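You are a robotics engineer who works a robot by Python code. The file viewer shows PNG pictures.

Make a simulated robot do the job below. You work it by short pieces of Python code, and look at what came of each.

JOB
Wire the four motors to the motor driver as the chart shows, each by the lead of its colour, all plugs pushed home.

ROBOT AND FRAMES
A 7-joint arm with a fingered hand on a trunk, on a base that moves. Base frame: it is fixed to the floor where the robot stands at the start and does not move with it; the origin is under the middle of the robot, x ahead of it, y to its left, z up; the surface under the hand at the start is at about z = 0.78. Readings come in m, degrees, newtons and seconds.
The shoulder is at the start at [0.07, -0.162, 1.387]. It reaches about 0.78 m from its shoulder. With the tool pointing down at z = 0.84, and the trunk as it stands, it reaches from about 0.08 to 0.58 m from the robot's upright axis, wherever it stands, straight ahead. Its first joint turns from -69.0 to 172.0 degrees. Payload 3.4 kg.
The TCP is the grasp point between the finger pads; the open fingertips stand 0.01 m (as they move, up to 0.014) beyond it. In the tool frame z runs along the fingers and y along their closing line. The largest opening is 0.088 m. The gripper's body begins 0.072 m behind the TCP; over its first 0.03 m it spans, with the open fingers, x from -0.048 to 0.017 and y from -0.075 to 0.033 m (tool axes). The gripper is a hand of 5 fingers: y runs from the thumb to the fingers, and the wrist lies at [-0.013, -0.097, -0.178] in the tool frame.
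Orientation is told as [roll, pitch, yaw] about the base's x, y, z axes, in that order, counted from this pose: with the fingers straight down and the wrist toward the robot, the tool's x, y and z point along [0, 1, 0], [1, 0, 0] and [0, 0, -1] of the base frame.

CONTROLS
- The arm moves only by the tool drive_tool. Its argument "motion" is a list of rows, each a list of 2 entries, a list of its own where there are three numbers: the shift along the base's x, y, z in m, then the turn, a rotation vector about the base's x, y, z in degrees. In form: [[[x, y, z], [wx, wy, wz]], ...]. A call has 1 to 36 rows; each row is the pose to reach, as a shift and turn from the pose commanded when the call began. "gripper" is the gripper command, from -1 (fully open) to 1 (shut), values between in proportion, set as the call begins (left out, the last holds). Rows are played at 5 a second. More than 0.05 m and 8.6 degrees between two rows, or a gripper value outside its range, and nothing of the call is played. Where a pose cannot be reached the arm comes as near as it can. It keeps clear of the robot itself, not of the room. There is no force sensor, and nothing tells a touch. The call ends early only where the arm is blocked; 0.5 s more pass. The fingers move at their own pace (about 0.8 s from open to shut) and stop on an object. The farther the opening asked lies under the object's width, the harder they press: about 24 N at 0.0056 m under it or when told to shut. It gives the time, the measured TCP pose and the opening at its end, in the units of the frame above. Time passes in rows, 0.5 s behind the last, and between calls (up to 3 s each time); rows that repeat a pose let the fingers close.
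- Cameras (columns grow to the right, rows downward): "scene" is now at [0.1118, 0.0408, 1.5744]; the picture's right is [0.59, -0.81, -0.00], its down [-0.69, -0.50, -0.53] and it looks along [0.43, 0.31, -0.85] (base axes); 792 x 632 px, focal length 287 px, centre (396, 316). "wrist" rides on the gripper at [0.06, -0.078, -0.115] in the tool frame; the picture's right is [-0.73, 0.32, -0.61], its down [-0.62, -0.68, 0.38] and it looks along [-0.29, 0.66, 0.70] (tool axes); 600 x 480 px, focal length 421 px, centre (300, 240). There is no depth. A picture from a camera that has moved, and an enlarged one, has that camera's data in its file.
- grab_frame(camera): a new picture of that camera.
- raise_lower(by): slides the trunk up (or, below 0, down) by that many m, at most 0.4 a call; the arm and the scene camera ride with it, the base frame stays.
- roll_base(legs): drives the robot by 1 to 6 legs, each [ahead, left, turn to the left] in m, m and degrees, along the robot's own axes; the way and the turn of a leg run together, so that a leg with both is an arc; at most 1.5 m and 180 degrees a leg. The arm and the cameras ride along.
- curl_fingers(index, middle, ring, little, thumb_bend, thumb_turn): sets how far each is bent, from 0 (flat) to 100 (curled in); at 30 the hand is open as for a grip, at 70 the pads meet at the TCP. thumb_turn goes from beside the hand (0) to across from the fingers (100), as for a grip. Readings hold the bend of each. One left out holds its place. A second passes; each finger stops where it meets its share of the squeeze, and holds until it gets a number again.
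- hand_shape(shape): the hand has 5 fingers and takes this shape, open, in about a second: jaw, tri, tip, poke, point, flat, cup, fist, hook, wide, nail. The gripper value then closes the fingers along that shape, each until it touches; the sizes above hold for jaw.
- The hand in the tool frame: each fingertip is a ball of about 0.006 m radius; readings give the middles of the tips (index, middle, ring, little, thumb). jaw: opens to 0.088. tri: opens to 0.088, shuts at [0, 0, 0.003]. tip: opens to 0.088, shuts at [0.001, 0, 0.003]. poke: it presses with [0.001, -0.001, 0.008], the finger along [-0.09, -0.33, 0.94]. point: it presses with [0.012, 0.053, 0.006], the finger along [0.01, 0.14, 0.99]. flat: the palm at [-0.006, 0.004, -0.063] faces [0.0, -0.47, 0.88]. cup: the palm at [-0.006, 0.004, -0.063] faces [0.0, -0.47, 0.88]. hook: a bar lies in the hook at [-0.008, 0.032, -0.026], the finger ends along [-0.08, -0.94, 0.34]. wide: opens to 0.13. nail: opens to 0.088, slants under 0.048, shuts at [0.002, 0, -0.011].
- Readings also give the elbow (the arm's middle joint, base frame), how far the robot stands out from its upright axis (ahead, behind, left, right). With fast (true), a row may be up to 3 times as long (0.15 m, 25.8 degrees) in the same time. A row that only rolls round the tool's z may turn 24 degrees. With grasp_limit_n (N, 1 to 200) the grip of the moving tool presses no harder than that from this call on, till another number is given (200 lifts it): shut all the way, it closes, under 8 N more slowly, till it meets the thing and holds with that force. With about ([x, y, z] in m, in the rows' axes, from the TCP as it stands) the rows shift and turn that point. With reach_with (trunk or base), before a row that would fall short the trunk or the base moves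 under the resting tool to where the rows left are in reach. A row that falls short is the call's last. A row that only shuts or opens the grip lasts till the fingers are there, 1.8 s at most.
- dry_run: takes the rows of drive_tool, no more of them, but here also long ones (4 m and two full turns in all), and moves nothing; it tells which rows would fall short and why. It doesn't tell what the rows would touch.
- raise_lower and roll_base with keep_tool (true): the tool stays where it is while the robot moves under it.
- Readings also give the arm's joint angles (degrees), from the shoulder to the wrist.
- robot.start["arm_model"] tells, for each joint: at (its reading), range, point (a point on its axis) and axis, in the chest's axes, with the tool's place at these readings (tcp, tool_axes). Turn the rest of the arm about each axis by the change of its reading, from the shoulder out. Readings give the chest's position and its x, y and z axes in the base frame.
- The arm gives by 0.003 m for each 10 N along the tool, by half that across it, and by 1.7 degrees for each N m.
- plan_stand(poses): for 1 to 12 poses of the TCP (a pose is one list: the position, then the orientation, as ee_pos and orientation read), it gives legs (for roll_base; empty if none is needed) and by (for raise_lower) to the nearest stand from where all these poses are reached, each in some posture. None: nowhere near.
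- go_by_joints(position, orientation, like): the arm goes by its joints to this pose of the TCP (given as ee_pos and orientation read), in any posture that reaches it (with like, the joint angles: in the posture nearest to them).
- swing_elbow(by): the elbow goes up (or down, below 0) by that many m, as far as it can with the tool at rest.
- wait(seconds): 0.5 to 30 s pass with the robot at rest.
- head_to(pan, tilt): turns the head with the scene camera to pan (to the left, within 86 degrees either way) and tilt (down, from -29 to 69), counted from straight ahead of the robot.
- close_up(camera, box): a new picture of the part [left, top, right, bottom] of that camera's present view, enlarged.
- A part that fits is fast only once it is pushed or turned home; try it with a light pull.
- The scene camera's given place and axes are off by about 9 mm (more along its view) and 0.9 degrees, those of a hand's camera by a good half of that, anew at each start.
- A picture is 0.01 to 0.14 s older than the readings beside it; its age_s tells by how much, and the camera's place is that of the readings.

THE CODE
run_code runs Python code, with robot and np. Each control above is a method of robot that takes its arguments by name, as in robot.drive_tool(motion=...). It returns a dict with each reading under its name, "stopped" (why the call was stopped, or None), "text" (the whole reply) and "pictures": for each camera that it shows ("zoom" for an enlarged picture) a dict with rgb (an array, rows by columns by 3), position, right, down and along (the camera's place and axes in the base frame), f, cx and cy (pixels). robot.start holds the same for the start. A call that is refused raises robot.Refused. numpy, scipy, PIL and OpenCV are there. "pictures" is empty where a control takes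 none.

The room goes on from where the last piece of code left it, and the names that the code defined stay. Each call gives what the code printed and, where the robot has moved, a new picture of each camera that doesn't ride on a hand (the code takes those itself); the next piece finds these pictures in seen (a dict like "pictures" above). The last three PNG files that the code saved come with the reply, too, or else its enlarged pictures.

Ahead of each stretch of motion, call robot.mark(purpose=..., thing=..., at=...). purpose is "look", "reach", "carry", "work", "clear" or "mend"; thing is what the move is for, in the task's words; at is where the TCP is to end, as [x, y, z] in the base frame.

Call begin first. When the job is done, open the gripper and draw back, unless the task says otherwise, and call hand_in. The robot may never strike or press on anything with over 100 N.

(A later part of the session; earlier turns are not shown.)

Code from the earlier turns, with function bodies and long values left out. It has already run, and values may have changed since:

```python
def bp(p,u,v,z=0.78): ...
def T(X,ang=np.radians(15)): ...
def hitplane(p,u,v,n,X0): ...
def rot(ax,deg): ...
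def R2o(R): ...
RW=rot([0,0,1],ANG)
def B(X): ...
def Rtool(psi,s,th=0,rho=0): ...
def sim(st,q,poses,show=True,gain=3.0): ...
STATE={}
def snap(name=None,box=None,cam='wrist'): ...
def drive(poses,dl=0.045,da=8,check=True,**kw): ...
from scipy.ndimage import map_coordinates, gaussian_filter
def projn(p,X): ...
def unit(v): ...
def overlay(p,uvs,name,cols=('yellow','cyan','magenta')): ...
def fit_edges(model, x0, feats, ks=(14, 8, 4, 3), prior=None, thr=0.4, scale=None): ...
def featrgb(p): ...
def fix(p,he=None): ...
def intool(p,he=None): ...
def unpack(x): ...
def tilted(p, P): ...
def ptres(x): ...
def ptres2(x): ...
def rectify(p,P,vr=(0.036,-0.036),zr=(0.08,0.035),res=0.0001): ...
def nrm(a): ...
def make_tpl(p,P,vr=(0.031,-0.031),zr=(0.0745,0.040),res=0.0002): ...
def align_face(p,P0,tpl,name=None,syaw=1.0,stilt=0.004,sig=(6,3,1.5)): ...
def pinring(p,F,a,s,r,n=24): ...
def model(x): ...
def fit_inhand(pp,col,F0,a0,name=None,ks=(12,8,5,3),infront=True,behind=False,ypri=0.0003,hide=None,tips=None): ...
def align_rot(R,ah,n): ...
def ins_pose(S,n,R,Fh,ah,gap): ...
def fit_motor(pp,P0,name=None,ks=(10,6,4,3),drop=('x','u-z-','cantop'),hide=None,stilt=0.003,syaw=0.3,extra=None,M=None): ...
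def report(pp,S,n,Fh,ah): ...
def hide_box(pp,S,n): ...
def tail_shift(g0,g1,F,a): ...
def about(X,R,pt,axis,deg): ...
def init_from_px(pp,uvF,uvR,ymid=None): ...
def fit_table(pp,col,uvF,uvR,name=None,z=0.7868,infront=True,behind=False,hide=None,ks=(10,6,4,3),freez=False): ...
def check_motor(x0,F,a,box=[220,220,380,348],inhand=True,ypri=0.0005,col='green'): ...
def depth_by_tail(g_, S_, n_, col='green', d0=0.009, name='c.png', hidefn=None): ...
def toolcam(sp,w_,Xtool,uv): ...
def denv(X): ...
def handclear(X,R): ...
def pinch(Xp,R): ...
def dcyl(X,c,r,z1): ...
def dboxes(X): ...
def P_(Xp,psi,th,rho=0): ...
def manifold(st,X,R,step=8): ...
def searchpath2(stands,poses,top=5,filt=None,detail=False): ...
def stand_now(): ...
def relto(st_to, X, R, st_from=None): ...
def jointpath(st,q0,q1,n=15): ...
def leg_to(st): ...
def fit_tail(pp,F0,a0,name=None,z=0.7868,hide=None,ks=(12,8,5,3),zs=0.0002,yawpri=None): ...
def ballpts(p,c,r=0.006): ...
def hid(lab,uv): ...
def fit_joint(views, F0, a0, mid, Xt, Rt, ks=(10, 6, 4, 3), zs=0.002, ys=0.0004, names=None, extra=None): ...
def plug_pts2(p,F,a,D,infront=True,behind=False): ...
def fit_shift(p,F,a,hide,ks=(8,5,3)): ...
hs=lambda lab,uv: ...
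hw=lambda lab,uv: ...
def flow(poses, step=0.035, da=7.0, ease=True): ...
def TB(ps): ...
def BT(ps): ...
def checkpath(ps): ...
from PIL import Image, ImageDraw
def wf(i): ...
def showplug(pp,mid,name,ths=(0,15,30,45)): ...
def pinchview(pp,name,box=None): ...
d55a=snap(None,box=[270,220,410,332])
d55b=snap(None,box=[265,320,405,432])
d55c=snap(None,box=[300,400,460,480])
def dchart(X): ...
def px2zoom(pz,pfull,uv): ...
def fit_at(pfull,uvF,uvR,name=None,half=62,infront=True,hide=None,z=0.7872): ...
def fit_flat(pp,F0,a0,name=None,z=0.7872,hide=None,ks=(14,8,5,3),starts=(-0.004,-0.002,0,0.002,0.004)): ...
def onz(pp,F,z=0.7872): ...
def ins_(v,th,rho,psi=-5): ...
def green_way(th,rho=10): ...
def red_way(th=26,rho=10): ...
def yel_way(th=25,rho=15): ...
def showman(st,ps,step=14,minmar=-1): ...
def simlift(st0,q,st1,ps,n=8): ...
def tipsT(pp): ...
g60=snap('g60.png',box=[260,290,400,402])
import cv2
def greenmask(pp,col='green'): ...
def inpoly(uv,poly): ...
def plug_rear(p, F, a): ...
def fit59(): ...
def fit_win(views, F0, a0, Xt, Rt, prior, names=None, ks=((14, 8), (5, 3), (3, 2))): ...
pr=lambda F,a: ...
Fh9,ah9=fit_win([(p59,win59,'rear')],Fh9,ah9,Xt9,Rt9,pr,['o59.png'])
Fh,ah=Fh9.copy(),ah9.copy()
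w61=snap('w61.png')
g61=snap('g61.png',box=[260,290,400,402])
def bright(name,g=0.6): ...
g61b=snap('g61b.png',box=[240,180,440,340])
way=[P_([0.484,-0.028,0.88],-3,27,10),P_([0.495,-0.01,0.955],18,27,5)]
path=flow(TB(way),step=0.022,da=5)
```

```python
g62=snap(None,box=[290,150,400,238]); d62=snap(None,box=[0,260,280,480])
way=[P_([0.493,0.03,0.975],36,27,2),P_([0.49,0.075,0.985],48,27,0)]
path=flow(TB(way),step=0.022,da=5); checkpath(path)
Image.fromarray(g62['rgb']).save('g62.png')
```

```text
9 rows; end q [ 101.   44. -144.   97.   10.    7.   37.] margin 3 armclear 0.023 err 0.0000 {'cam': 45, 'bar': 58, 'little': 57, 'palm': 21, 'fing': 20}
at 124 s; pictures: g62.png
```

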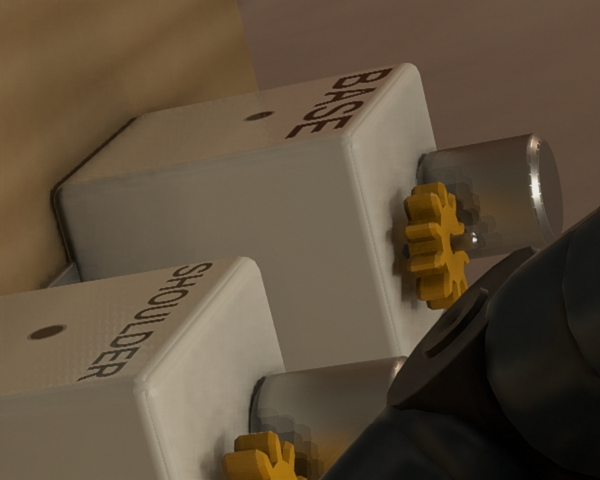

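```python
for psi,rho,z in [(36,0,0.975),(36,10,0.975),(32,15,0.97),(40,20,0.96)]:
    way=[P_([0.493,0.035,0.965],(18+psi)/2,27,(5+rho)/2),P_([0.49,0.08,z],psi,27,rho)]
    back=[P_([0.488,0.04,0.90],15,27,12),P_([0.487,0.027,0.835],-5,27,12)]
    print(psi,rho,z); checkpath(flow(TB(way),step=0.022,da=5)); checkpath(flow(TB(way+back),step=0.022,da=5))
```

```text
36 0 0.975
7 rows; end q [  97.   45. -138.  101.   14.   -7.   39.] margin 9 armclear 0.008 err 0.0000 {'cam': 24, 'bar': 38, 'little': 61, 'palm': 15, 'fing': 22}
18 rows; end q [ 33.  47. -82.  94. -24. -39.  64.] margin 9 armclear 0.008 err 0.0000 {'cam': 25, 'bar': 38, 'little': 33, 'palm': 12, 'fing': 9}
36 10 0.975
7 rows; end q [  85.   53. -123.   98.    1.   -0.   45.] margin 24 armclear 0.020 err 0.0000 {'cam': 38, 'bar': 53, 'little': 64, 'palm': 24, 'fing': 25}
17 rows; end q [ 32.  47. -81.  94. -24. -39.  63.] margin 23 armclear 0.019 err 0.0000 {'cam': 26, 'bar': 48, 'little': 33, 'palm': 14, 'fing': 9}
32 15 0.97
7 rows; end q [  73.   56. -110.   98.   -7.   -1.   50.] margin 26 armclear 0.022 err 0.0000 {'cam': 38, 'bar': 54, 'little': 65, 'palm': 25, 'fing': 27}
16 rows; end q [ 35.  48. -85.  94. -25. -40.  66.] margin 26 armclear 0.022 err 0.0000 {'cam': 26, 'bar': 48, 'little': 33, 'palm': 14, 'fing': 9}
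40 20 0.96
9 rows; end q [ 63.  56. -98.  89. -11.  15.  47.] margin 26 armclear 0.037 err 0.0000 {'cam': 62, 'bar': 78, 'little': 62, 'palm': 26, 'fing': 23}
19 rows; end q [ 33.  47. -82.  94. -24. -39.  63.] margin 26 armclear 0.028 err 0.0000 {'cam': 26, 'bar': 48, 'little': 33, 'palm': 14, 'fing': 9}
at 124 s; pictures: none, as the robot has not moved
```

```python
way=[P_([0.493,0.035,0.962],29,27,12),P_([0.49,0.085,0.97],40,27,20)]
path=flow(TB(way),step=0.022,da=5); checkpath(path)
r=drive(path,dl=0.049,da=8.5)
w63=snap('w63.png'); s63=snap('s63.png',box=[270,290,490,466],cam='scene'); bright('s63.png',0.75); print(STATE['fingertips'])
```

```text
9 rows; end q [  66.   56. -101.   90.  -10.   14.   48.] margin 26 armclear 0.036 err 0.0000 {'cam': 56, 'bar': 74, 'little': 65, 'palm': 28, 'fing': 26}
t 126.4 stopped None tcp(T) [0.4927 0.0894 0.9621] ori [-27.4, -20.0, 144.8] w 0.0012 q [65.8, 55.4, -100.7, 91.4, -9.5, 12.4, 47.3]
   elbow(T) [ 0.5078 -0.2924  1.2183] base [0.0981, -0.2015, 64.7] chest z 1.3055 bend [75.0, 98.0, 99.0, 100.0, 50.0, 100.0]
[[0.0029, 0.0052, -0.0099], [-0.0074, -0.0032, -0.046], [-0.0205, -0.0048, -0.0514], [-0.031, -0.0059, -0.056], [0.0015, -0.0101, -0.0105]]
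at 126 s; pictures: scene, w63.png, s63.png
```

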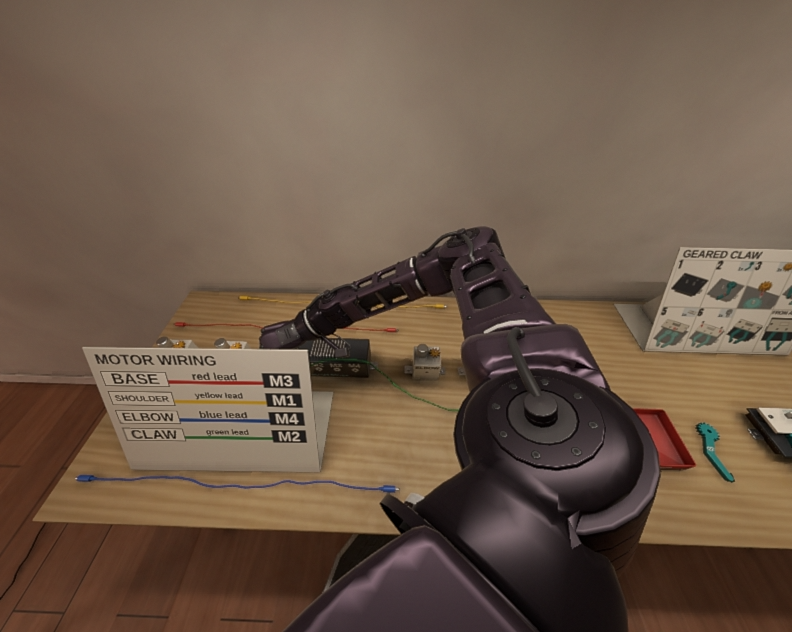

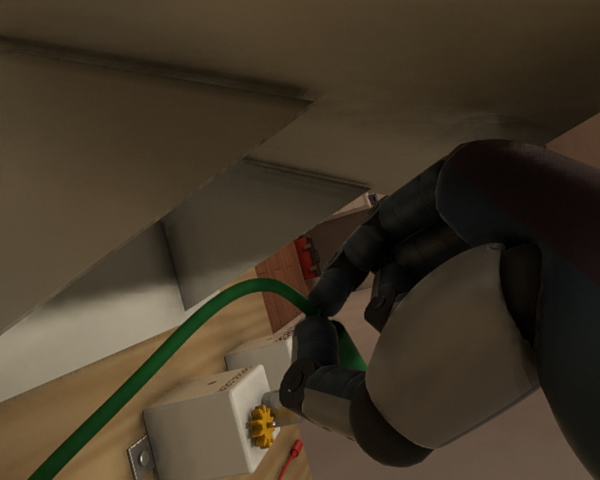

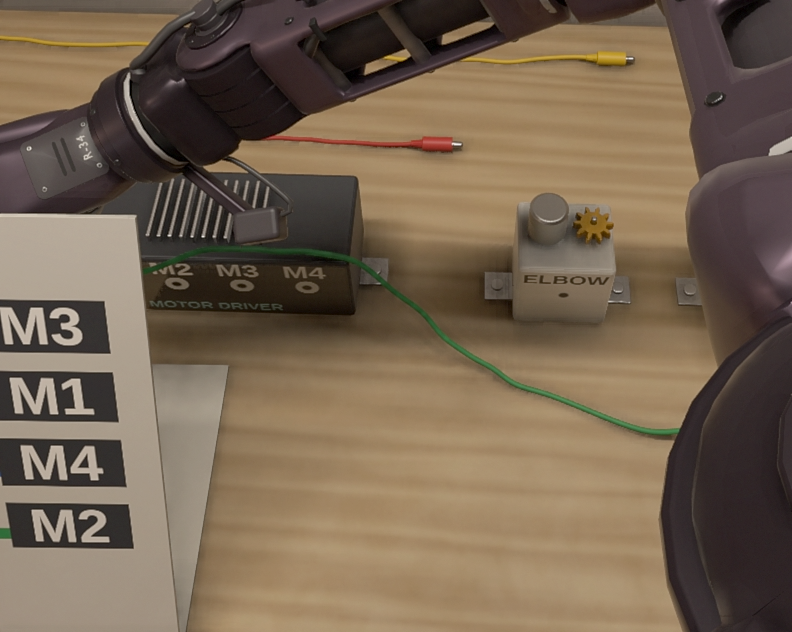

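```python
way=[P_([0.487,0.125,0.98],42,27,20)]
path=flow(TB(way),step=0.016,da=5); checkpath(path)
r=drive(path,dl=0.049,da=8.5)
w64=snap('w64.png'); s64=snap('s64.png',box=[270,290,490,466],cam='scene'); bright('s64.png',0.75); print(STATE['fingertips'])
```

```text
5 rows; end q [  71.   49. -104.   85.  -10.   16.   51.] margin 43 armclear 0.042 err 0.0000 {'cam': 41, 'bar': 63, 'little': 65, 'palm': 28, 'fing': 26}
t 128.3 stopped None tcp(T) [0.4879 0.1307 0.9711] ori [-27.1, -20.4, 146.8] w 0.0012 q [70.6, 48.8, -103.9, 85.6, -9.3, 14.4, 50.8]
   elbow(T) [ 0.5085 -0.2531  1.2262] base [0.0981, -0.2015, 64.7] chest z 1.3055 bend [75.0, 98.0, 99.0, 100.0, 50.0, 100.0]
[[0.0029, 0.0052, -0.0099], [-0.0074, -0.0032, -0.046], [-0.0205, -0.0048, -0.0514], [-0.031, -0.0059, -0.056], [0.0015, -0.0101, -0.0105]]
at 129 s; pictures: scene, w64.png, s64.png
```

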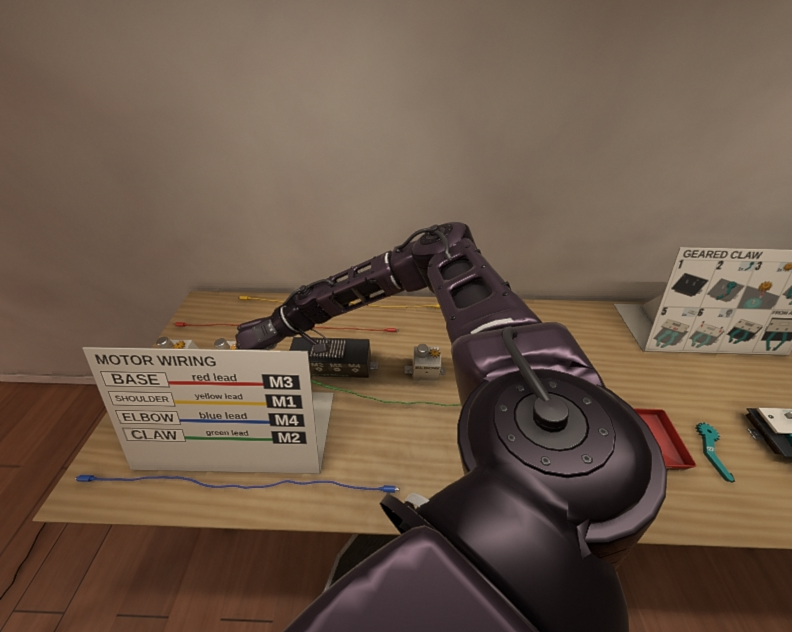

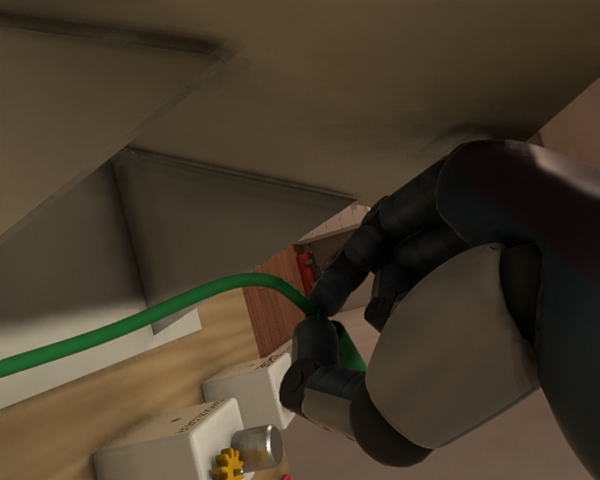

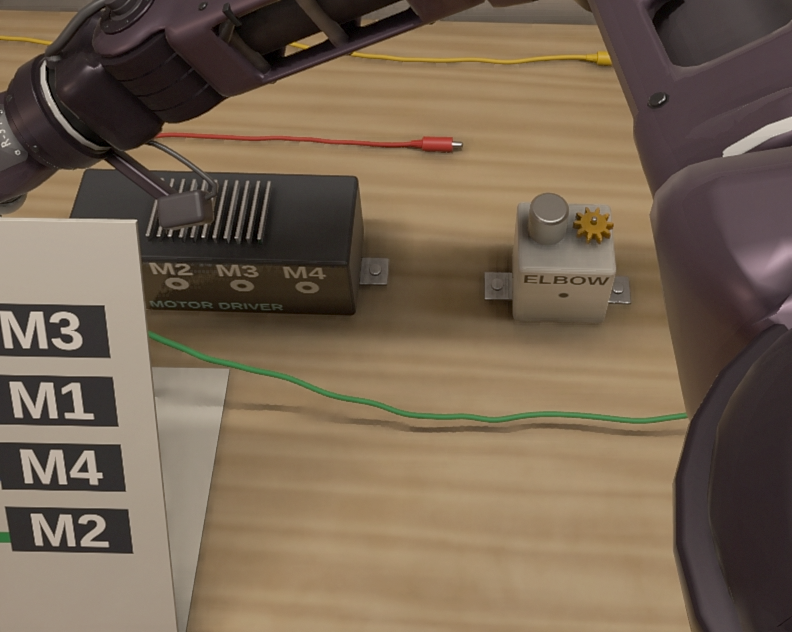

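```python
def facept(P,v,z): return np.array(P[:3])+np.stack([0*np.asarray(v),np.asarray(v),np.asarray(z)],-1)@rot([0,0,1],P[3]).T
def ring(P,v0,z0,r,n=36):
    t=np.linspace(0,2*np.pi,n,endpoint=False); X=facept(P,v0+r*np.cos(t),z0+r*np.sin(t)); Tn=np.stack([0*t,-np.sin(t),np.cos(t)],-1)@rot([0,0,1],P[3]).T
    return X,Tn
pa,pb_,pc=fix(d55a),fix(d55b),fix(d55c)
nU=B([1,0,0])
for nm,p_,uv in [('M1',pa,(328,130)),('M2',pa,(330,364)),('M4',pc,(180,472))]:
    print(nm,T(hitplane(p_,*uv,nU,B([0.545,0,0]))))
print('bottom',[T(bp(p_,*uv,0.78)).round(4) for p_,uv in [(pa,(136,138)),(pa,(95,470)),(pb_,(118,5)),(pb_,(73,420))]])
P0=np.array([*B([0.545,0.0025,0.78]),14.6])
im=np.nanmax([np.nan_to_num(rectify(p_,P0,(0.11,-0.11),(0.085,-0.005),0.0002),nan=0) for p_ in (pa,pb_,pc)],0)
im2=np.nan_to_num(rectify(fix(d62),P0,(0.11,-0.11),(0.085,-0.005),0.0002),nan=0)
Image.fromarray((255*(np.vstack([im,im2])/255)**0.6).astype(np.uint8)).save('rect.png')
```

```text
M1 [0.545  0.0762 0.8242]
M2 [0.545  0.0276 0.8242]
M4 [ 0.545  -0.068   0.8241]
bottom [array([0.5448, 0.1041, 0.78  ]), array([0.544 , 0.0289, 0.78  ]), array([0.5435, 0.0355, 0.78  ]), array([ 0.5439, -0.0301,  0.78  ])]
at 129 s; pictures: rect.png
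```

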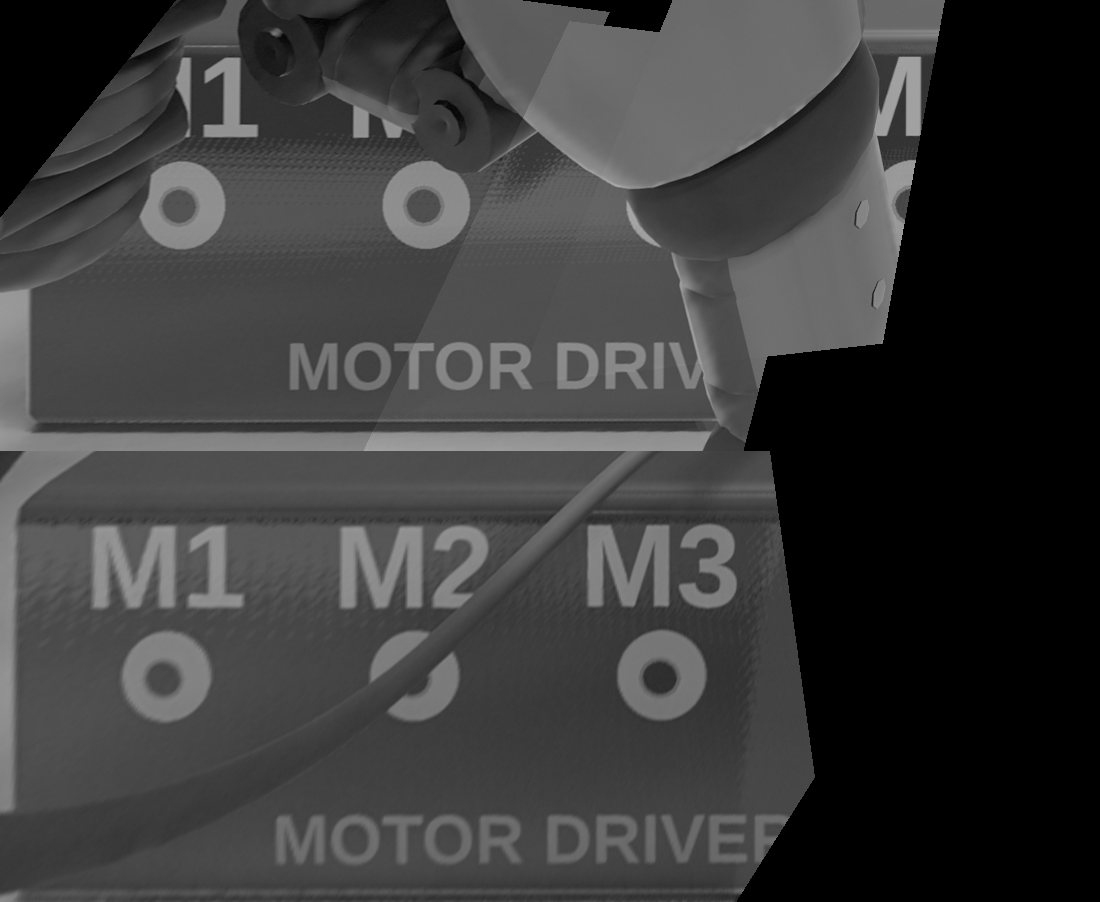

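```python
SV={'M1':0.072,'M2':0.024,'M3':-0.024,'M4':-0.072}
def ringsel(P,k,R,a0,a1,n=20):
    t=np.radians(np.linspace(a0,a1,n)); X=facept(P,SV[k]+R*np.cos(t),0.045+R*np.sin(t)); Tn=np.stack([0*t,-np.sin(t),np.cos(t)],-1)@rot([0,0,1],P[3]).T
    return X,Tn
def mdl(x):
    cat=lambda L:(np.vstack([l_[0] for l_ in L]),np.vstack([l_[1] for l_ in L]))
    return [(pa,*cat([ringsel(x,'M1',x[4],60,340,30),ringsel(x,'M2',x[4],150,430,30)])),(pb_,*ringsel(x,'M3',x[4],0,-60,10)),(pc,*ringsel(x,'M4',x[4],60,95,8))]
x0=[*B([0.5435,0.0035,0.7802]),14.6,0.0087]
x,obs,s=fit_edges(mdl,x0,[featrgb(p_) for p_ in (pa,pb_,pc)],ks=(10,6,4,3),prior=lambda x:np.array([(x[3]-14.6)/0.6]),scale=[1e-3,1e-3,1e-3,0.3,1e-3])
print(T(x[:3]),x[3:],np.median(abs(s.fun)))
PD=np.array(x[:4]); RR=x[4]
for (p_,X,Tn),o,nm in zip(mdl(x),obs,['o1.png','o2.png','o3.png']): overlay(p_,[projn(p_,X),o[0][o[2]]],nm)
```

```text
[0.5429 0.001  0.7808] [14.7698  0.0087] 0.20240357695511096
at 129 s; pictures: o1.png, o2.png, o3.png
```

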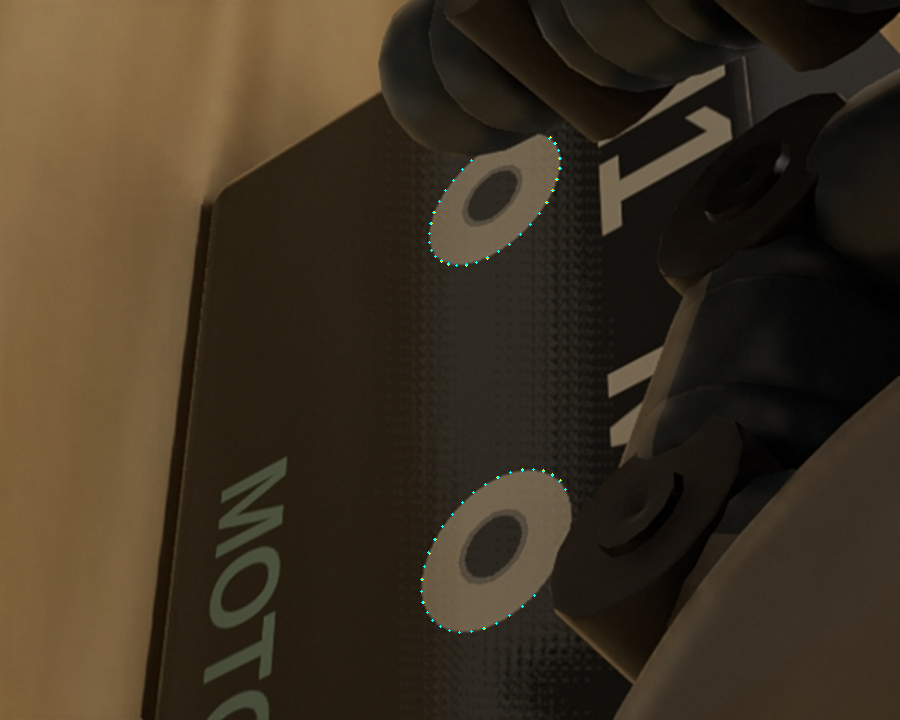

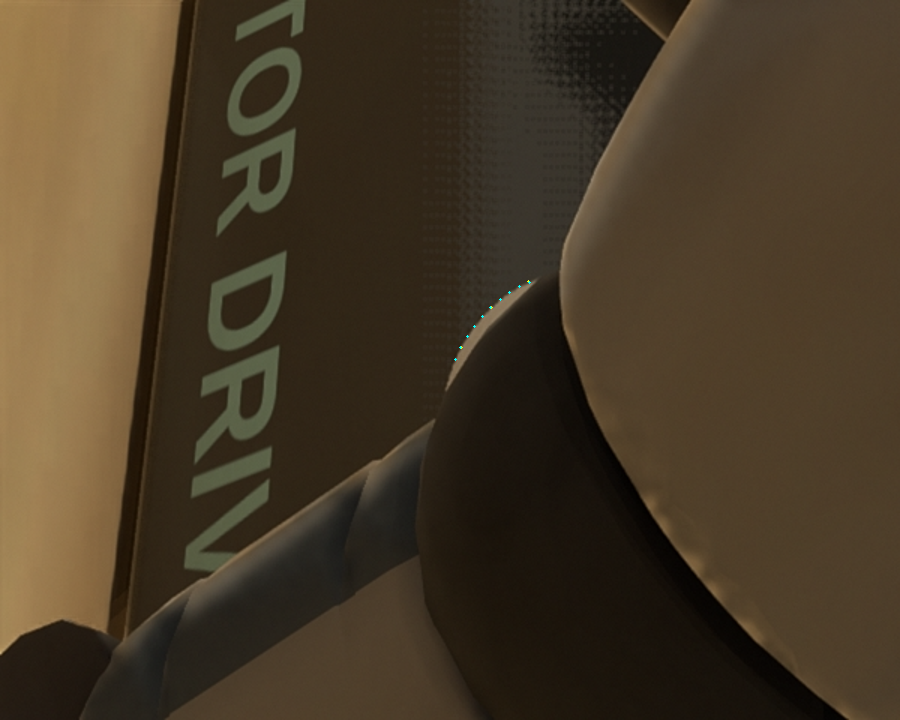

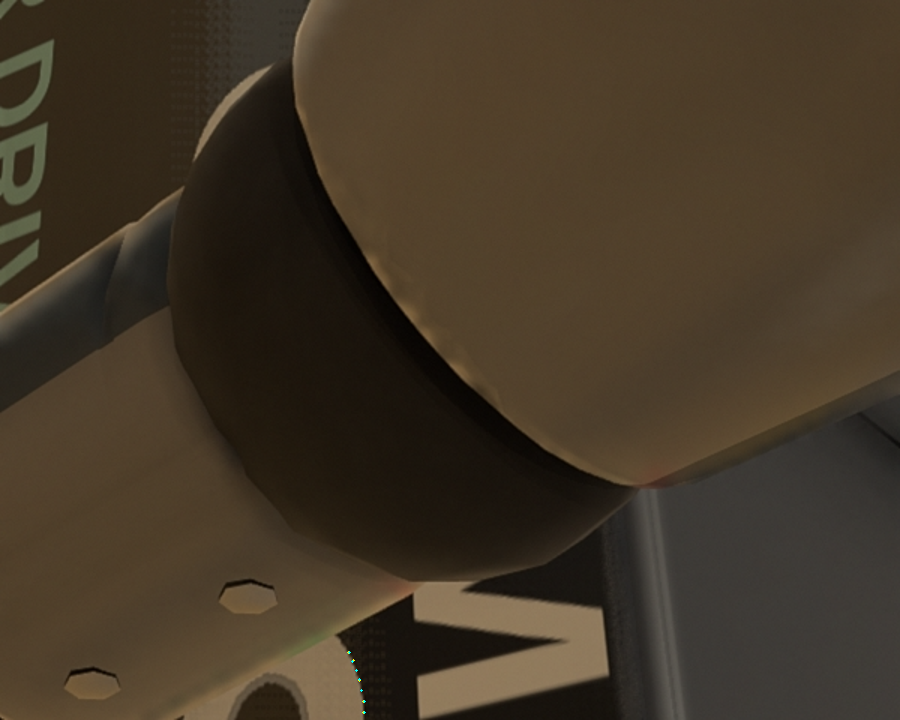

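```python
def contours(p,P,vr,zr,res=0.0001,frac=0.5,step=8):
    im=rectify(p,P,vr,zr,res); im=gaussian_filter(np.nan_to_num(im,nan=np.nanmedian(im)),1.5); lo,hi=np.percentile(im,20),np.percentile(im,95)
    cs,_=cv2.findContours((im>lo+frac*(hi-lo)).astype(np.uint8),cv2.RETR_LIST,cv2.CHAIN_APPROX_NONE); out=[]
    gy,gx=np.gradient(im)
    for c in cs:
        c=c[:,0]
        if len(c)<60: continue
        for i in range(0,len(c),step):
            x_,y_=c[i]
            if min(x_,y_)<4 or x_>im.shape[1]-5 or y_>im.shape[0]-5: continue
            d1=c[(i+4)%len(c)]-c[i]; d2=c[i]-c[i-4]
            if d1@d2<0.85*np.linalg.norm(d1)*np.linalg.norm(d2): continue
            g=np.array([gx[y_,x_],gy[y_,x_]]); gn=np.linalg.norm(g); g/=gn; off=(lo+frac*(hi-lo)-im[y_,x_])/gn
            xx,yy=np.array([x_,y_])+g*off
            out.append([vr[0]-xx*res,zr[0]-yy*res,g[1],-g[0]])
    return np.array(out)
FP=[contours(pa,PD,(0.052,0.0222),(0.019,0.005)),contours(pb_,PD,(0.0222,-0.0235),(0.019,0.005))]
t=np.linspace(0,2*np.pi,48,endpoint=False)
FP+=[np.stack([SV[k]+RR*np.cos(t),0.045+RR*np.sin(t),-np.sin(t),np.cos(t)],1) for k in SV]
FP=np.vstack(FP); print(len(FP))
HANDPOLY=[(305,297),(318,262),(350,228),(385,188),(398,170),(440,152),(462,134),(600,150),(600,480),(530,400),(440,462),(400,474),(360,455),(345,440),(300,422),(272,402),(276,370),(288,350),(290,325),(305,312)]
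def tofull(p,uv): return (np.array(uv)-[p['cx'],p['cy']])*420.83/p['f']+[300,240]
def fit_face(pps,P0,names=None,FPs=None,hand=None,ks=(12,8,5,3,2),syaw=0.3,excl=None):
    FPs=FP if FPs is None else FPs; ps=[fix(p_) for p_ in pps]; hand=HANDPOLY if hand is None else hand
    ms=[]
    for p_ in ps:
        uv=projn(p_,facept(P0,FPs[:,0],FPs[:,1])); m=~inpoly(tofull(p_,uv),hand)&(uv[:,0]>6)&(uv[:,0]<594)&(uv[:,1]>6)&(uv[:,1]<474)
        col=np.zeros(p_['rgb'].shape[:2],bool)
        for c_ in ('green','red','blue'): col|=greenmask(p_,c_)
        col=cv2.dilate(col.astype(np.uint8),np.ones((17,17),np.uint8))>0
        ij=np.clip(uv.astype(int),0,[599,479]); m&=~col[ij[:,1],ij[:,0]]
        if excl: m&=~excl(tofull(p_,uv))
        ms.append(m)
    def model(x):
        Tn=np.stack([0*FPs[:,0],FPs[:,2],FPs[:,3]],-1)@rot([0,0,1],x[3]).T; X=facept(x,FPs[:,0],FPs[:,1])
        return [(p_,X[m],Tn[m]) for p_,m in zip(ps,ms)]
    x,obs,s=fit_edges(model,P0,[featrgb(p_) for p_ in ps],ks=ks,prior=lambda x:np.array([(x[3]-14.75)/syaw]),scale=[1e-3,1e-3,1e-3,0.3],thr=0.5)
    if names:
        for (p_,X,Tn),o,nm in zip(model(x),obs,names):
            if nm: overlay(p_,[projn(p_,X),o[0][o[2]]],nm)
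    sd=np.sqrt(np.diag(np.linalg.inv(s.jac.T@s.jac)))*0.5
    print('face',T(x[:3]),x[3].round(2),'n',[int(m.sum()) for m in ms],'med',np.median(abs(s.fun)).round(2),'sd mm',(sd[:3]*1e3).round(2))
    return x
P61=fit_face([w61],PD,['o1.png'],ks=(4,3,2,2))
P61=fit_face([w61,g61,g61b],P61,['o1.png','o2.png','o3.png'],ks=(5,3,2))
P62=fit_face([d62],PD,ks=(8,5,3,2))
```

```text
582
face [0.5416 0.0008 0.7806] 14.88 n [85] med 0.2 sd mm [0.39 0.46 0.25]
face [0.5423 0.0013 0.7804] 14.84 n [99, 95, 140] med 0.36 sd mm [0.09 0.1  0.06]
face [0.5416 0.0015 0.7805] 14.71 n [515] med 0.28 sd mm [0.04 0.07 0.1 ]
at 129 s; pictures: o1.png, o2.png, o3.png
```

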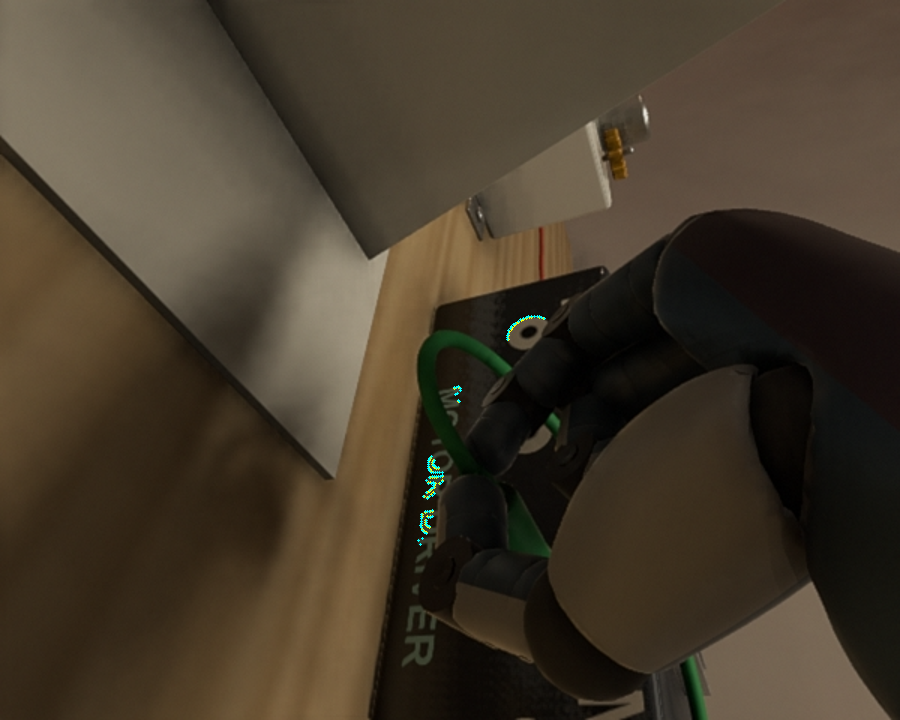

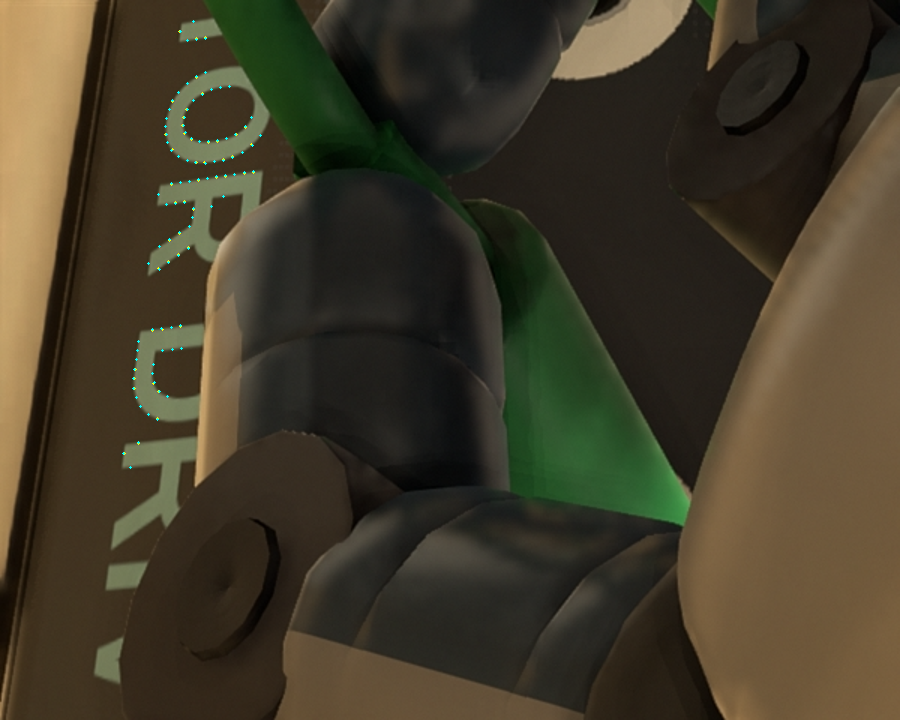

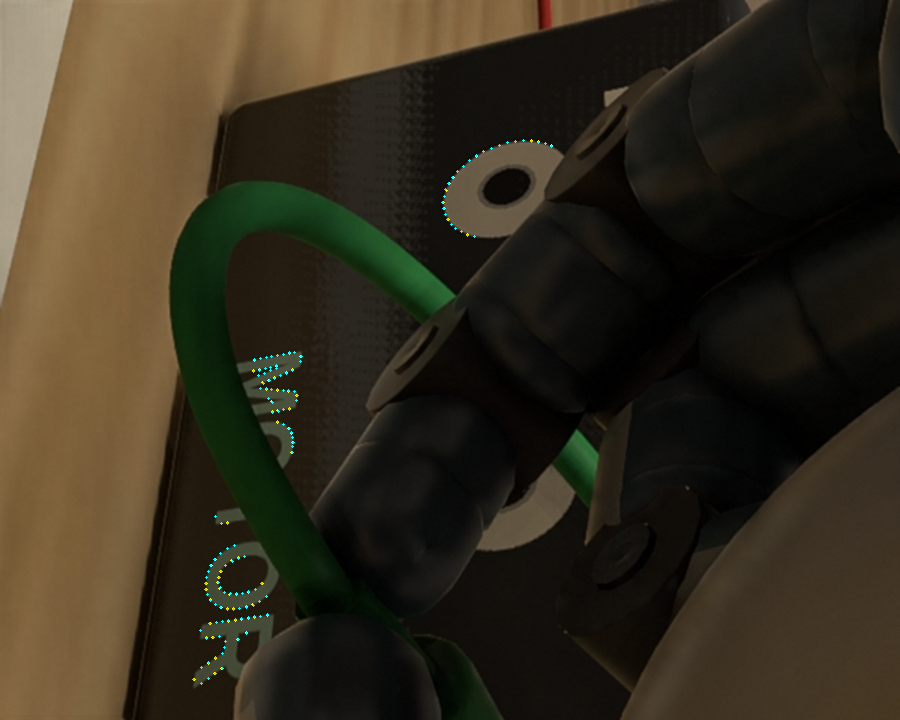

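```python
PD=np.array([*B([0.5423,0.0013,0.7805]),14.75]); nD=rot([0,0,1],PD[3])@[1,0,0]
S2=facept(PD,0.024,0.045); print(T(S2))
Xg,Rg=ins_pose(S2,nD,RW@Rtool(-5.5,-1,27,14),Fh,ah,0.010); print(T(Xg),R2o(Rg),handclear(T(Xg),RW.T@Rg))
way=TB([P_([0.492,0.07,0.935],38,27,20),P_([0.49,0.025,0.872],22,27,17),P_([0.487,0.02,0.835],3,27,14)])+[(Xg,Rg)]
path=flow(way,step=0.02,da=5); checkpath(path)
robot.mark(purpose='carry',thing='green lead, right plug to M2',at=[float(x) for x in Xg])
r=drive(path,dl=0.049,da=8.5)
w65=snap('w65.png'); g65=snap('g65.png',box=[260,290,400,402]); print(STATE['fingertips'])
```

```text
[0.5424 0.0253 0.8255]
[0.4984 0.0303 0.8182] [-25.7258 -13.8808  98.9855] {'cam': 31, 'bar': 54, 'little': 25, 'palm': 15, 'fing': 11}
18 rows; end q [ 10.  39. -46.  90. -16. -28.  34.] margin 44 armclear 0.037 err 0.0000 {'cam': 31, 'bar': 54, 'little': 25, 'palm': 15, 'fing': 11}
t 133.5 stopped None tcp(T) [0.4986 0.0302 0.8181] ori [-26.0, -13.9, 99.2] w 0.0012 q [11.7, 39.3, -48.8, 90.4, -18.3, -29.5, 37.1]
   elbow(T) [ 0.394  -0.339   1.0615] base [0.0981, -0.2015, 64.7] chest z 1.3064 bend [75.0, 98.0, 99.0, 100.0, 50.0, 100.0]
[[0.0029, 0.0052, -0.0099], [-0.0074, -0.0032, -0.046], [-0.0205, -0.0048, -0.0514], [-0.031, -0.0059, -0.056], [0.0015, -0.0101, -0.0105]]
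at 134 s; pictures: scene, w65.png, g65.png
```

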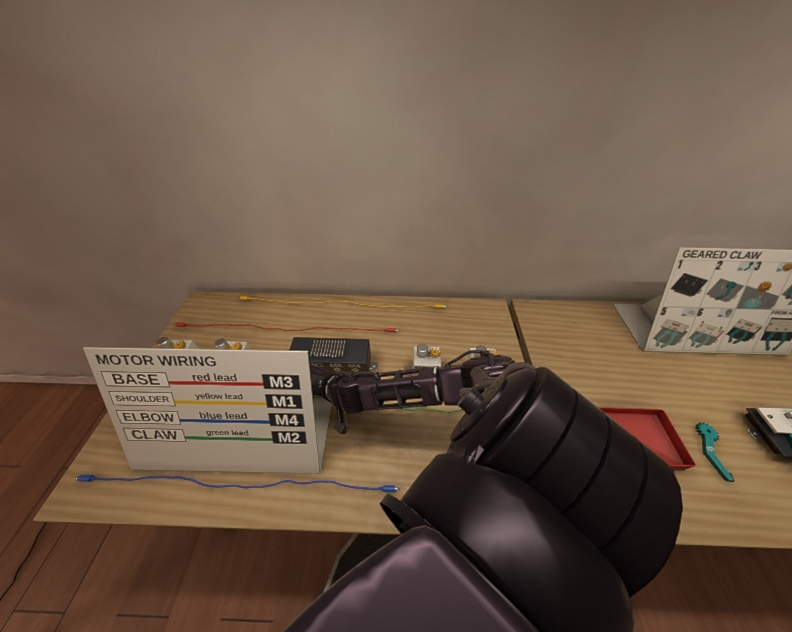

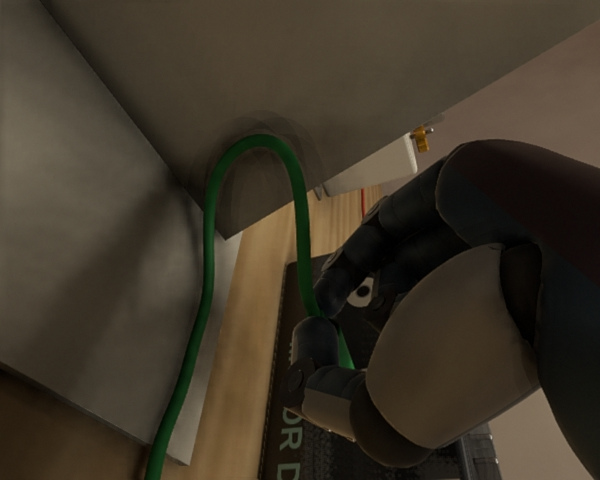

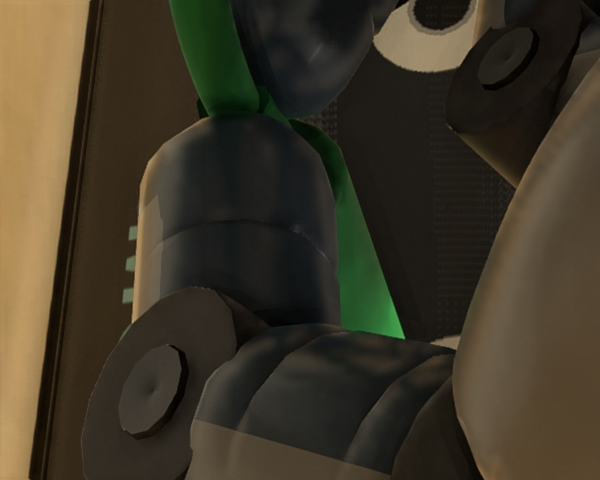

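```python
g65b=snap('g65b.png',box=[285,295,385,375]); bright('g65b.png',0.5)
Image.fromarray(g60['rgb']).crop((107,21,536,364)).resize((600,480),Image.LANCZOS).save('g60c.png'); bright('g60c.png',0.5)
s65=snap('s65.png',box=[290,330,422,435],cam='scene'); bright('s65.png',0.65)
```

```text
at 134 s; pictures: g65b.png, g60c.png, s65.png
```

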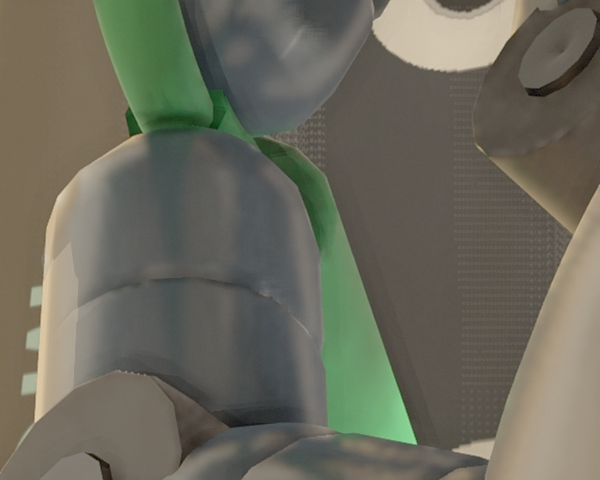

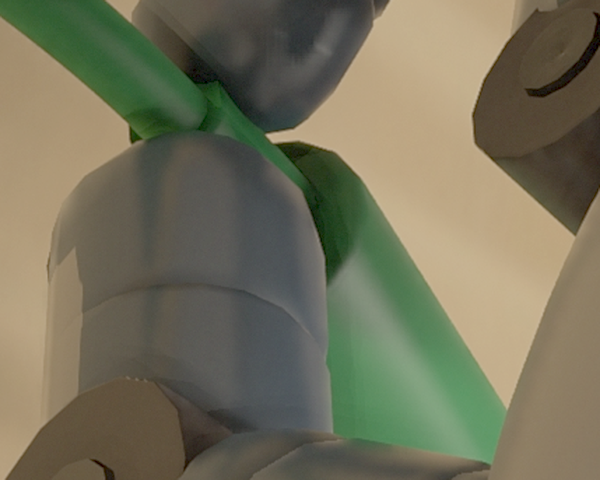

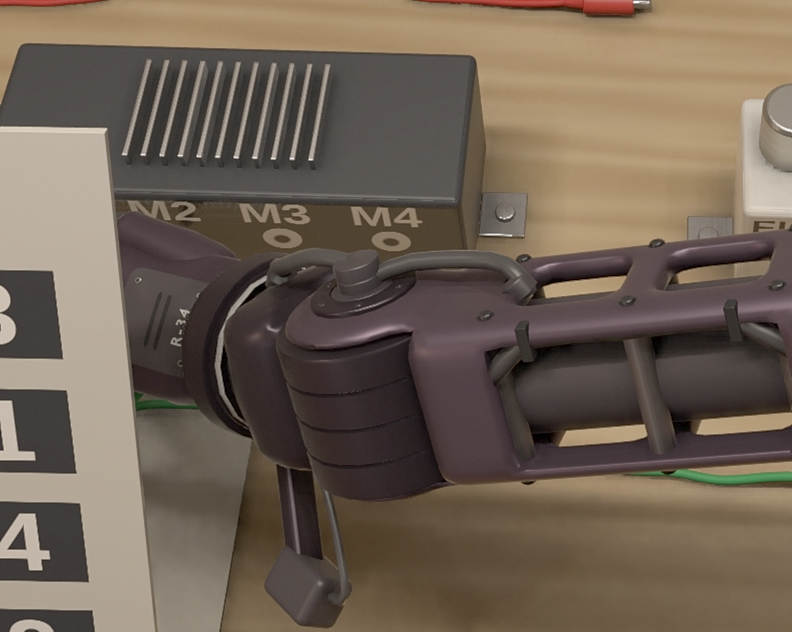

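```python
I3=np.eye(3); Z3=np.zeros(3)
def pivot(F,a,L): return F-L*a
Lp_=0.0336; piv=pivot(Fh9,ah9,Lp_); print(piv)
win60=[(305,118),(345,105),(490,300),(462,310),(440,295),(349,215),(345,170),(325,140)]
prr=lambda F,a:list((pivot(F,a,Lp_)-piv)/0.0003)
F60,a60=fit_win([(intool(g60),win60,'rear')],Fh9,ah9,Z3,I3,prr,['o1.png'])
F61,a61=fit_win([(intool(g61),[(312,128),(345,115),(470,320),(450,335),(440,310),(343,215),(340,175),(325,148)],'rear')],F60,a60,Z3,I3,prr,['o2.png'])
a0=unit(np.array([-0.88,-0.15,0.45]))
win65=[(262,132),(300,120),(350,160),(435,420),(400,430),(335,250),(328,215),(305,175)]
F65,a65=fit_win([(intool(g65b),win65,'rear')],piv+Lp_*a0,a0,Z3,I3,prr,['o3.png'],ks=((20,14,8),(5,3),(3,2)))
print(pivot(F60,a60,Lp_)-piv,pivot(F61,a61,Lp_)-piv,pivot(F65,a65,Lp_)-piv)
for n_ in ('o1.png','o2.png','o3.png'): bright(n_,0.6)
```

```text
[ 0.0036 -0.0037 -0.0111]
F [-0.0266 -0.0029  0.0026] yaw/pitch [ 1.34 23.19] tip [-0.0349 -0.0027  0.0061] sd [0.08 0.22 0.19] [0.41 0.29] rms 0.61
F [-0.0265 -0.0046  0.0032] yaw/pitch [-1.31 24.26] tip [-0.0347 -0.0048  0.0069] sd [0.08 0.22 0.19] [0.41 0.27] rms 0.6
F [-0.0223 -0.0006  0.01  ] yaw/pitch [ 6.28 37.3 ] tip [-0.0294  0.0004  0.0155] sd [0.14 0.4  0.22] [0.84 0.44] rms 0.77
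[ 0.0006 -0.      0.0005] [ 0.0005 -0.0002  0.0005] [ 0.0005 -0.0006  0.0008]
at 134 s; pictures: o1.png, o2.png, o3.png
```

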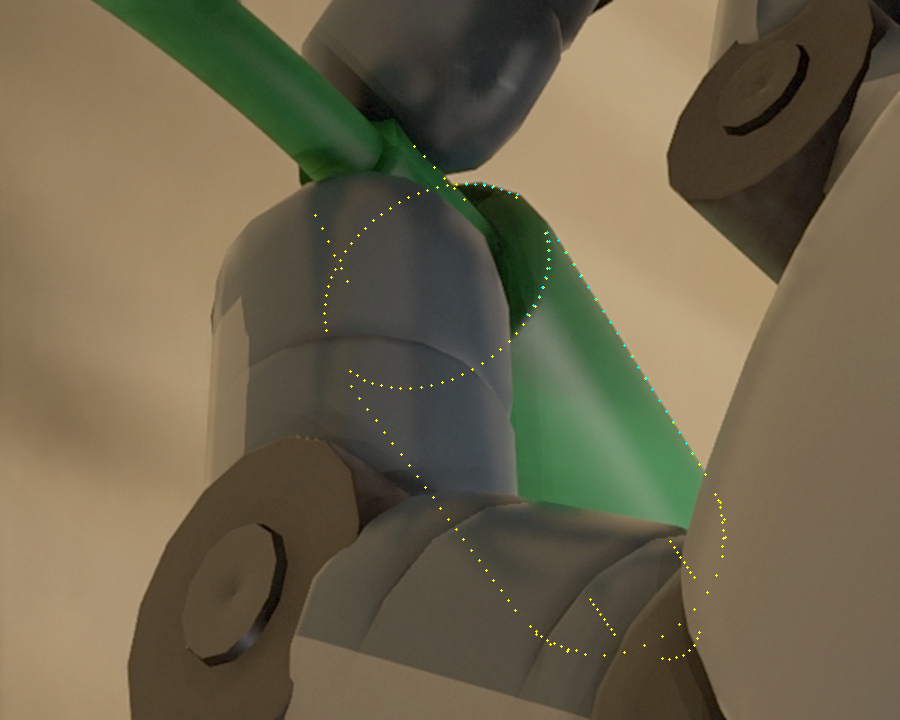

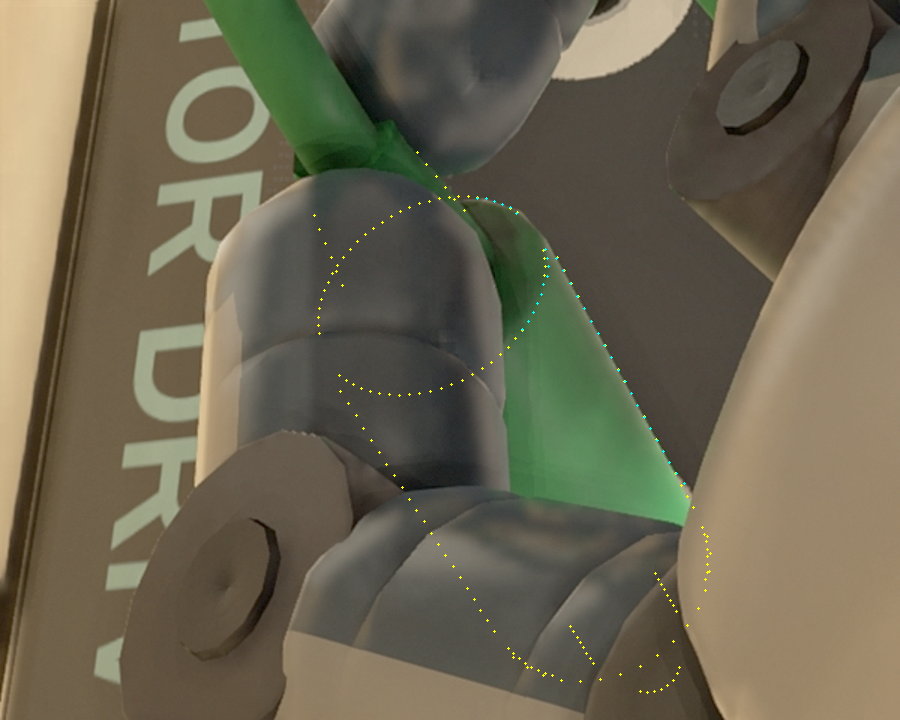

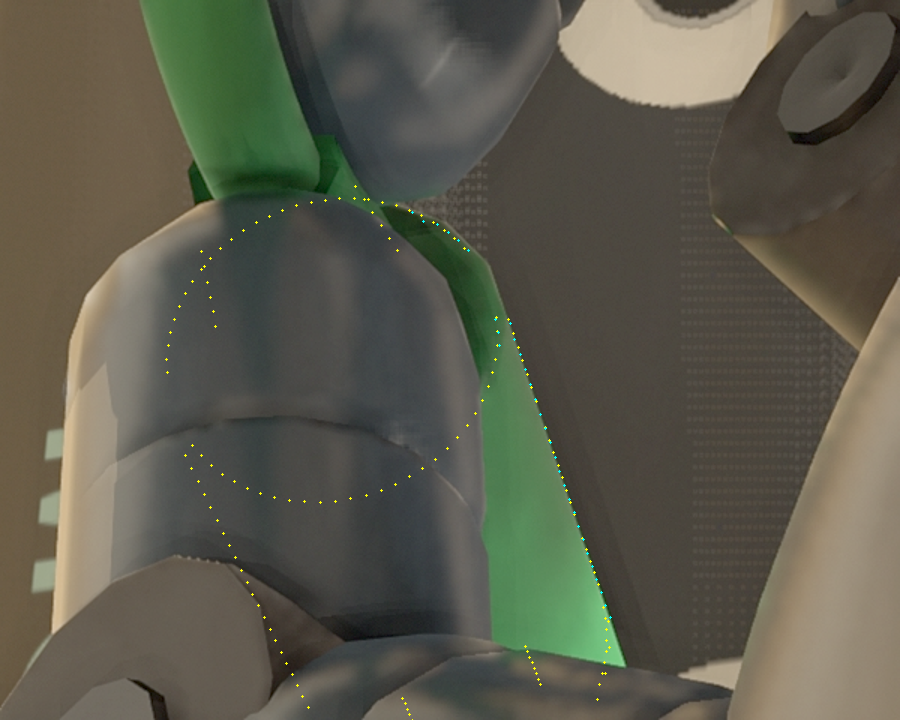

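```python
for zt,ut in [(1.0,0.385),(0.98,0.39)]:
    way=[P_([0.49,0.022,0.89],5,27,14),P_([0.475,0.0,0.98],18,27,14),P_([0.43,-0.065,zt+0.01],22,27,12),P_([ut,-0.095,zt-0.015],22,27,10),P_([0.405,-0.07,0.905],20,27,10),P_([0.44,-0.03,0.85],12,27,12),P_([0.48,0.015,0.83],0,27,14)]
    path=flow(TB(way),step=0.028,da=5); checkpath(path)
    sim(stand_now(),STATE['joint angles'],way,gain=0)
```

```text
24 rows; end q [ 15.  46. -59.  93. -25. -27.  48.] margin 3 armclear 0.036 err 0.0000 {'cam': 32, 'bar': 55, 'little': 28, 'palm': 2, 'fing': 8}
   [0.4959 0.0257 0.8816] [ 19.  52. -56. 103.  -5. -27.  31.] mar 41 clear 0.034 err 0.0 elbow [ 0.44 -0.36  1.12]
   [0.48   0.0049 0.9716] [ 34.  69. -68. 119.  14. -22.  20.] mar 25 clear 0.037 err 0.0 elbow [ 0.48 -0.39  1.2 ]
   [ 0.4347 -0.06    1.0015] [ 24.  83. -64. 135.   4. -22.  28.] mar 9 clear 0.063 err 0.0 elbow [ 0.46 -0.44  1.26]
   [ 0.3898 -0.0903  0.9764] [ 12.  83. -65. 141. -16. -29.  39.] mar 3 clear 0.121 err 0.0 elbow [ 0.46 -0.45  1.25]
   [ 0.41   -0.0655  0.8964] [ 11.  69. -65. 123. -21. -25.  40.] mar 9 clear 0.105 err 0.0 elbow [ 0.45 -0.42  1.18]
   [ 0.4455 -0.0259  0.8415] [ 11.  56. -61. 105. -25. -22.  44.] mar 27 clear 0.071 err 0.0 elbow [ 0.43 -0.39  1.12]
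   [0.4862 0.0181 0.8216] [ 14.  45. -57.  93. -24. -27.  47.] mar 42 clear 0.044 err 0.0 elbow [ 0.41 -0.35  1.08]
23 rows; end q [ 13.  45. -55.  93. -23. -26.  44.] margin 7 armclear 0.036 err 0.0000 {'cam': 32, 'bar': 55, 'little': 28, 'palm': 6, 'fing': 12}
   [0.4959 0.0257 0.8816] [ 19.  52. -56. 103.  -5. -27.  31.] mar 41 clear 0.034 err 0.0 elbow [ 0.44 -0.36  1.12]
   [0.48   0.0049 0.9716] [ 34.  69. -68. 119.  14. -22.  20.] mar 25 clear 0.037 err 0.0 elbow [ 0.48 -0.39  1.2 ]
   [ 0.4347 -0.06    0.9815] [ 20.  81. -62. 132.  -0. -21.  30.] mar 12 clear 0.063 err 0.0 elbow [ 0.46 -0.44  1.24]
   [ 0.3948 -0.0903  0.9564] [  7.  80. -61. 136. -18. -27.  40.] mar 8 clear 0.119 err 0.0 elbow [ 0.45 -0.45  1.23]
   [ 0.41   -0.0655  0.8964] [  8.  69. -62. 123. -19. -24.  37.] mar 12 clear 0.105 err 0.0 elbow [ 0.44 -0.42  1.18]
   [ 0.4455 -0.0259  0.8415] [  9.  56. -58. 105. -22. -22.  41.] mar 27 clear 0.071 err 0.0 elbow [ 0.42 -0.39  1.12]
   [0.4862 0.0181 0.8216] [ 13.  45. -55.  93. -23. -26.  43.] mar 42 clear 0.044 err 0.0 elbow [ 0.41 -0.35  1.08]
at 134 s; pictures: none, as the robot has not moved
```

```python
way=[P_([0.492,0.018,0.89],5,27,14),P_([0.485,-0.015,0.975],16,27,14),P_([0.44,-0.09,0.992],20,27,12),P_([0.385,-0.112,0.965],20,27,10),P_([0.40,-0.085,0.895],18,27,10),P_([0.443,-0.038,0.847],10,27,12),P_([0.484,0.017,0.829],-2,27,14)]
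path=flow(TB(way),step=0.028,da=5); checkpath(path)
robot.mark(purpose='mend',thing='green lead (cord slack)',at=[float(x) for x in path[-1][0]])
r=drive(path,dl=0.049,da=8.5)
w66=snap('w66.png'); g66=snap('g66.png',box=[285,295,385,375]); bright('g66.png',0.5); print(STATE['fingertips'])
```

```text
25 rows; end q [ 14.  44. -57.  92. -24. -28.  47.] margin 5 armclear 0.037 err 0.0000 {'cam': 32, 'bar': 55, 'little': 28, 'palm': 17, 'fing': 13}
t 139.0 stopped None tcp(T) [0.4901 0.019  0.8207] ori [-27.1, -14.1, 103.0] w 0.0001 q [14.6, 44.1, -56.9, 92.9, -24.5, -29.2, 46.6]
   elbow(T) [ 0.4096 -0.3446  1.0783] base [0.0981, -0.2015, 64.7] chest z 1.306 bend [75.0, 98.0, 99.0, 100.0, 50.0, 100.0]
[[0.0029, 0.0052, -0.0099], [-0.0074, -0.0032, -0.046], [-0.022, -0.0044, -0.0521], [-0.0296, -0.0059, -0.057], [0.0025, -0.0089, -0.0113]]
at 139 s; pictures: scene, w66.png, g66.png
```

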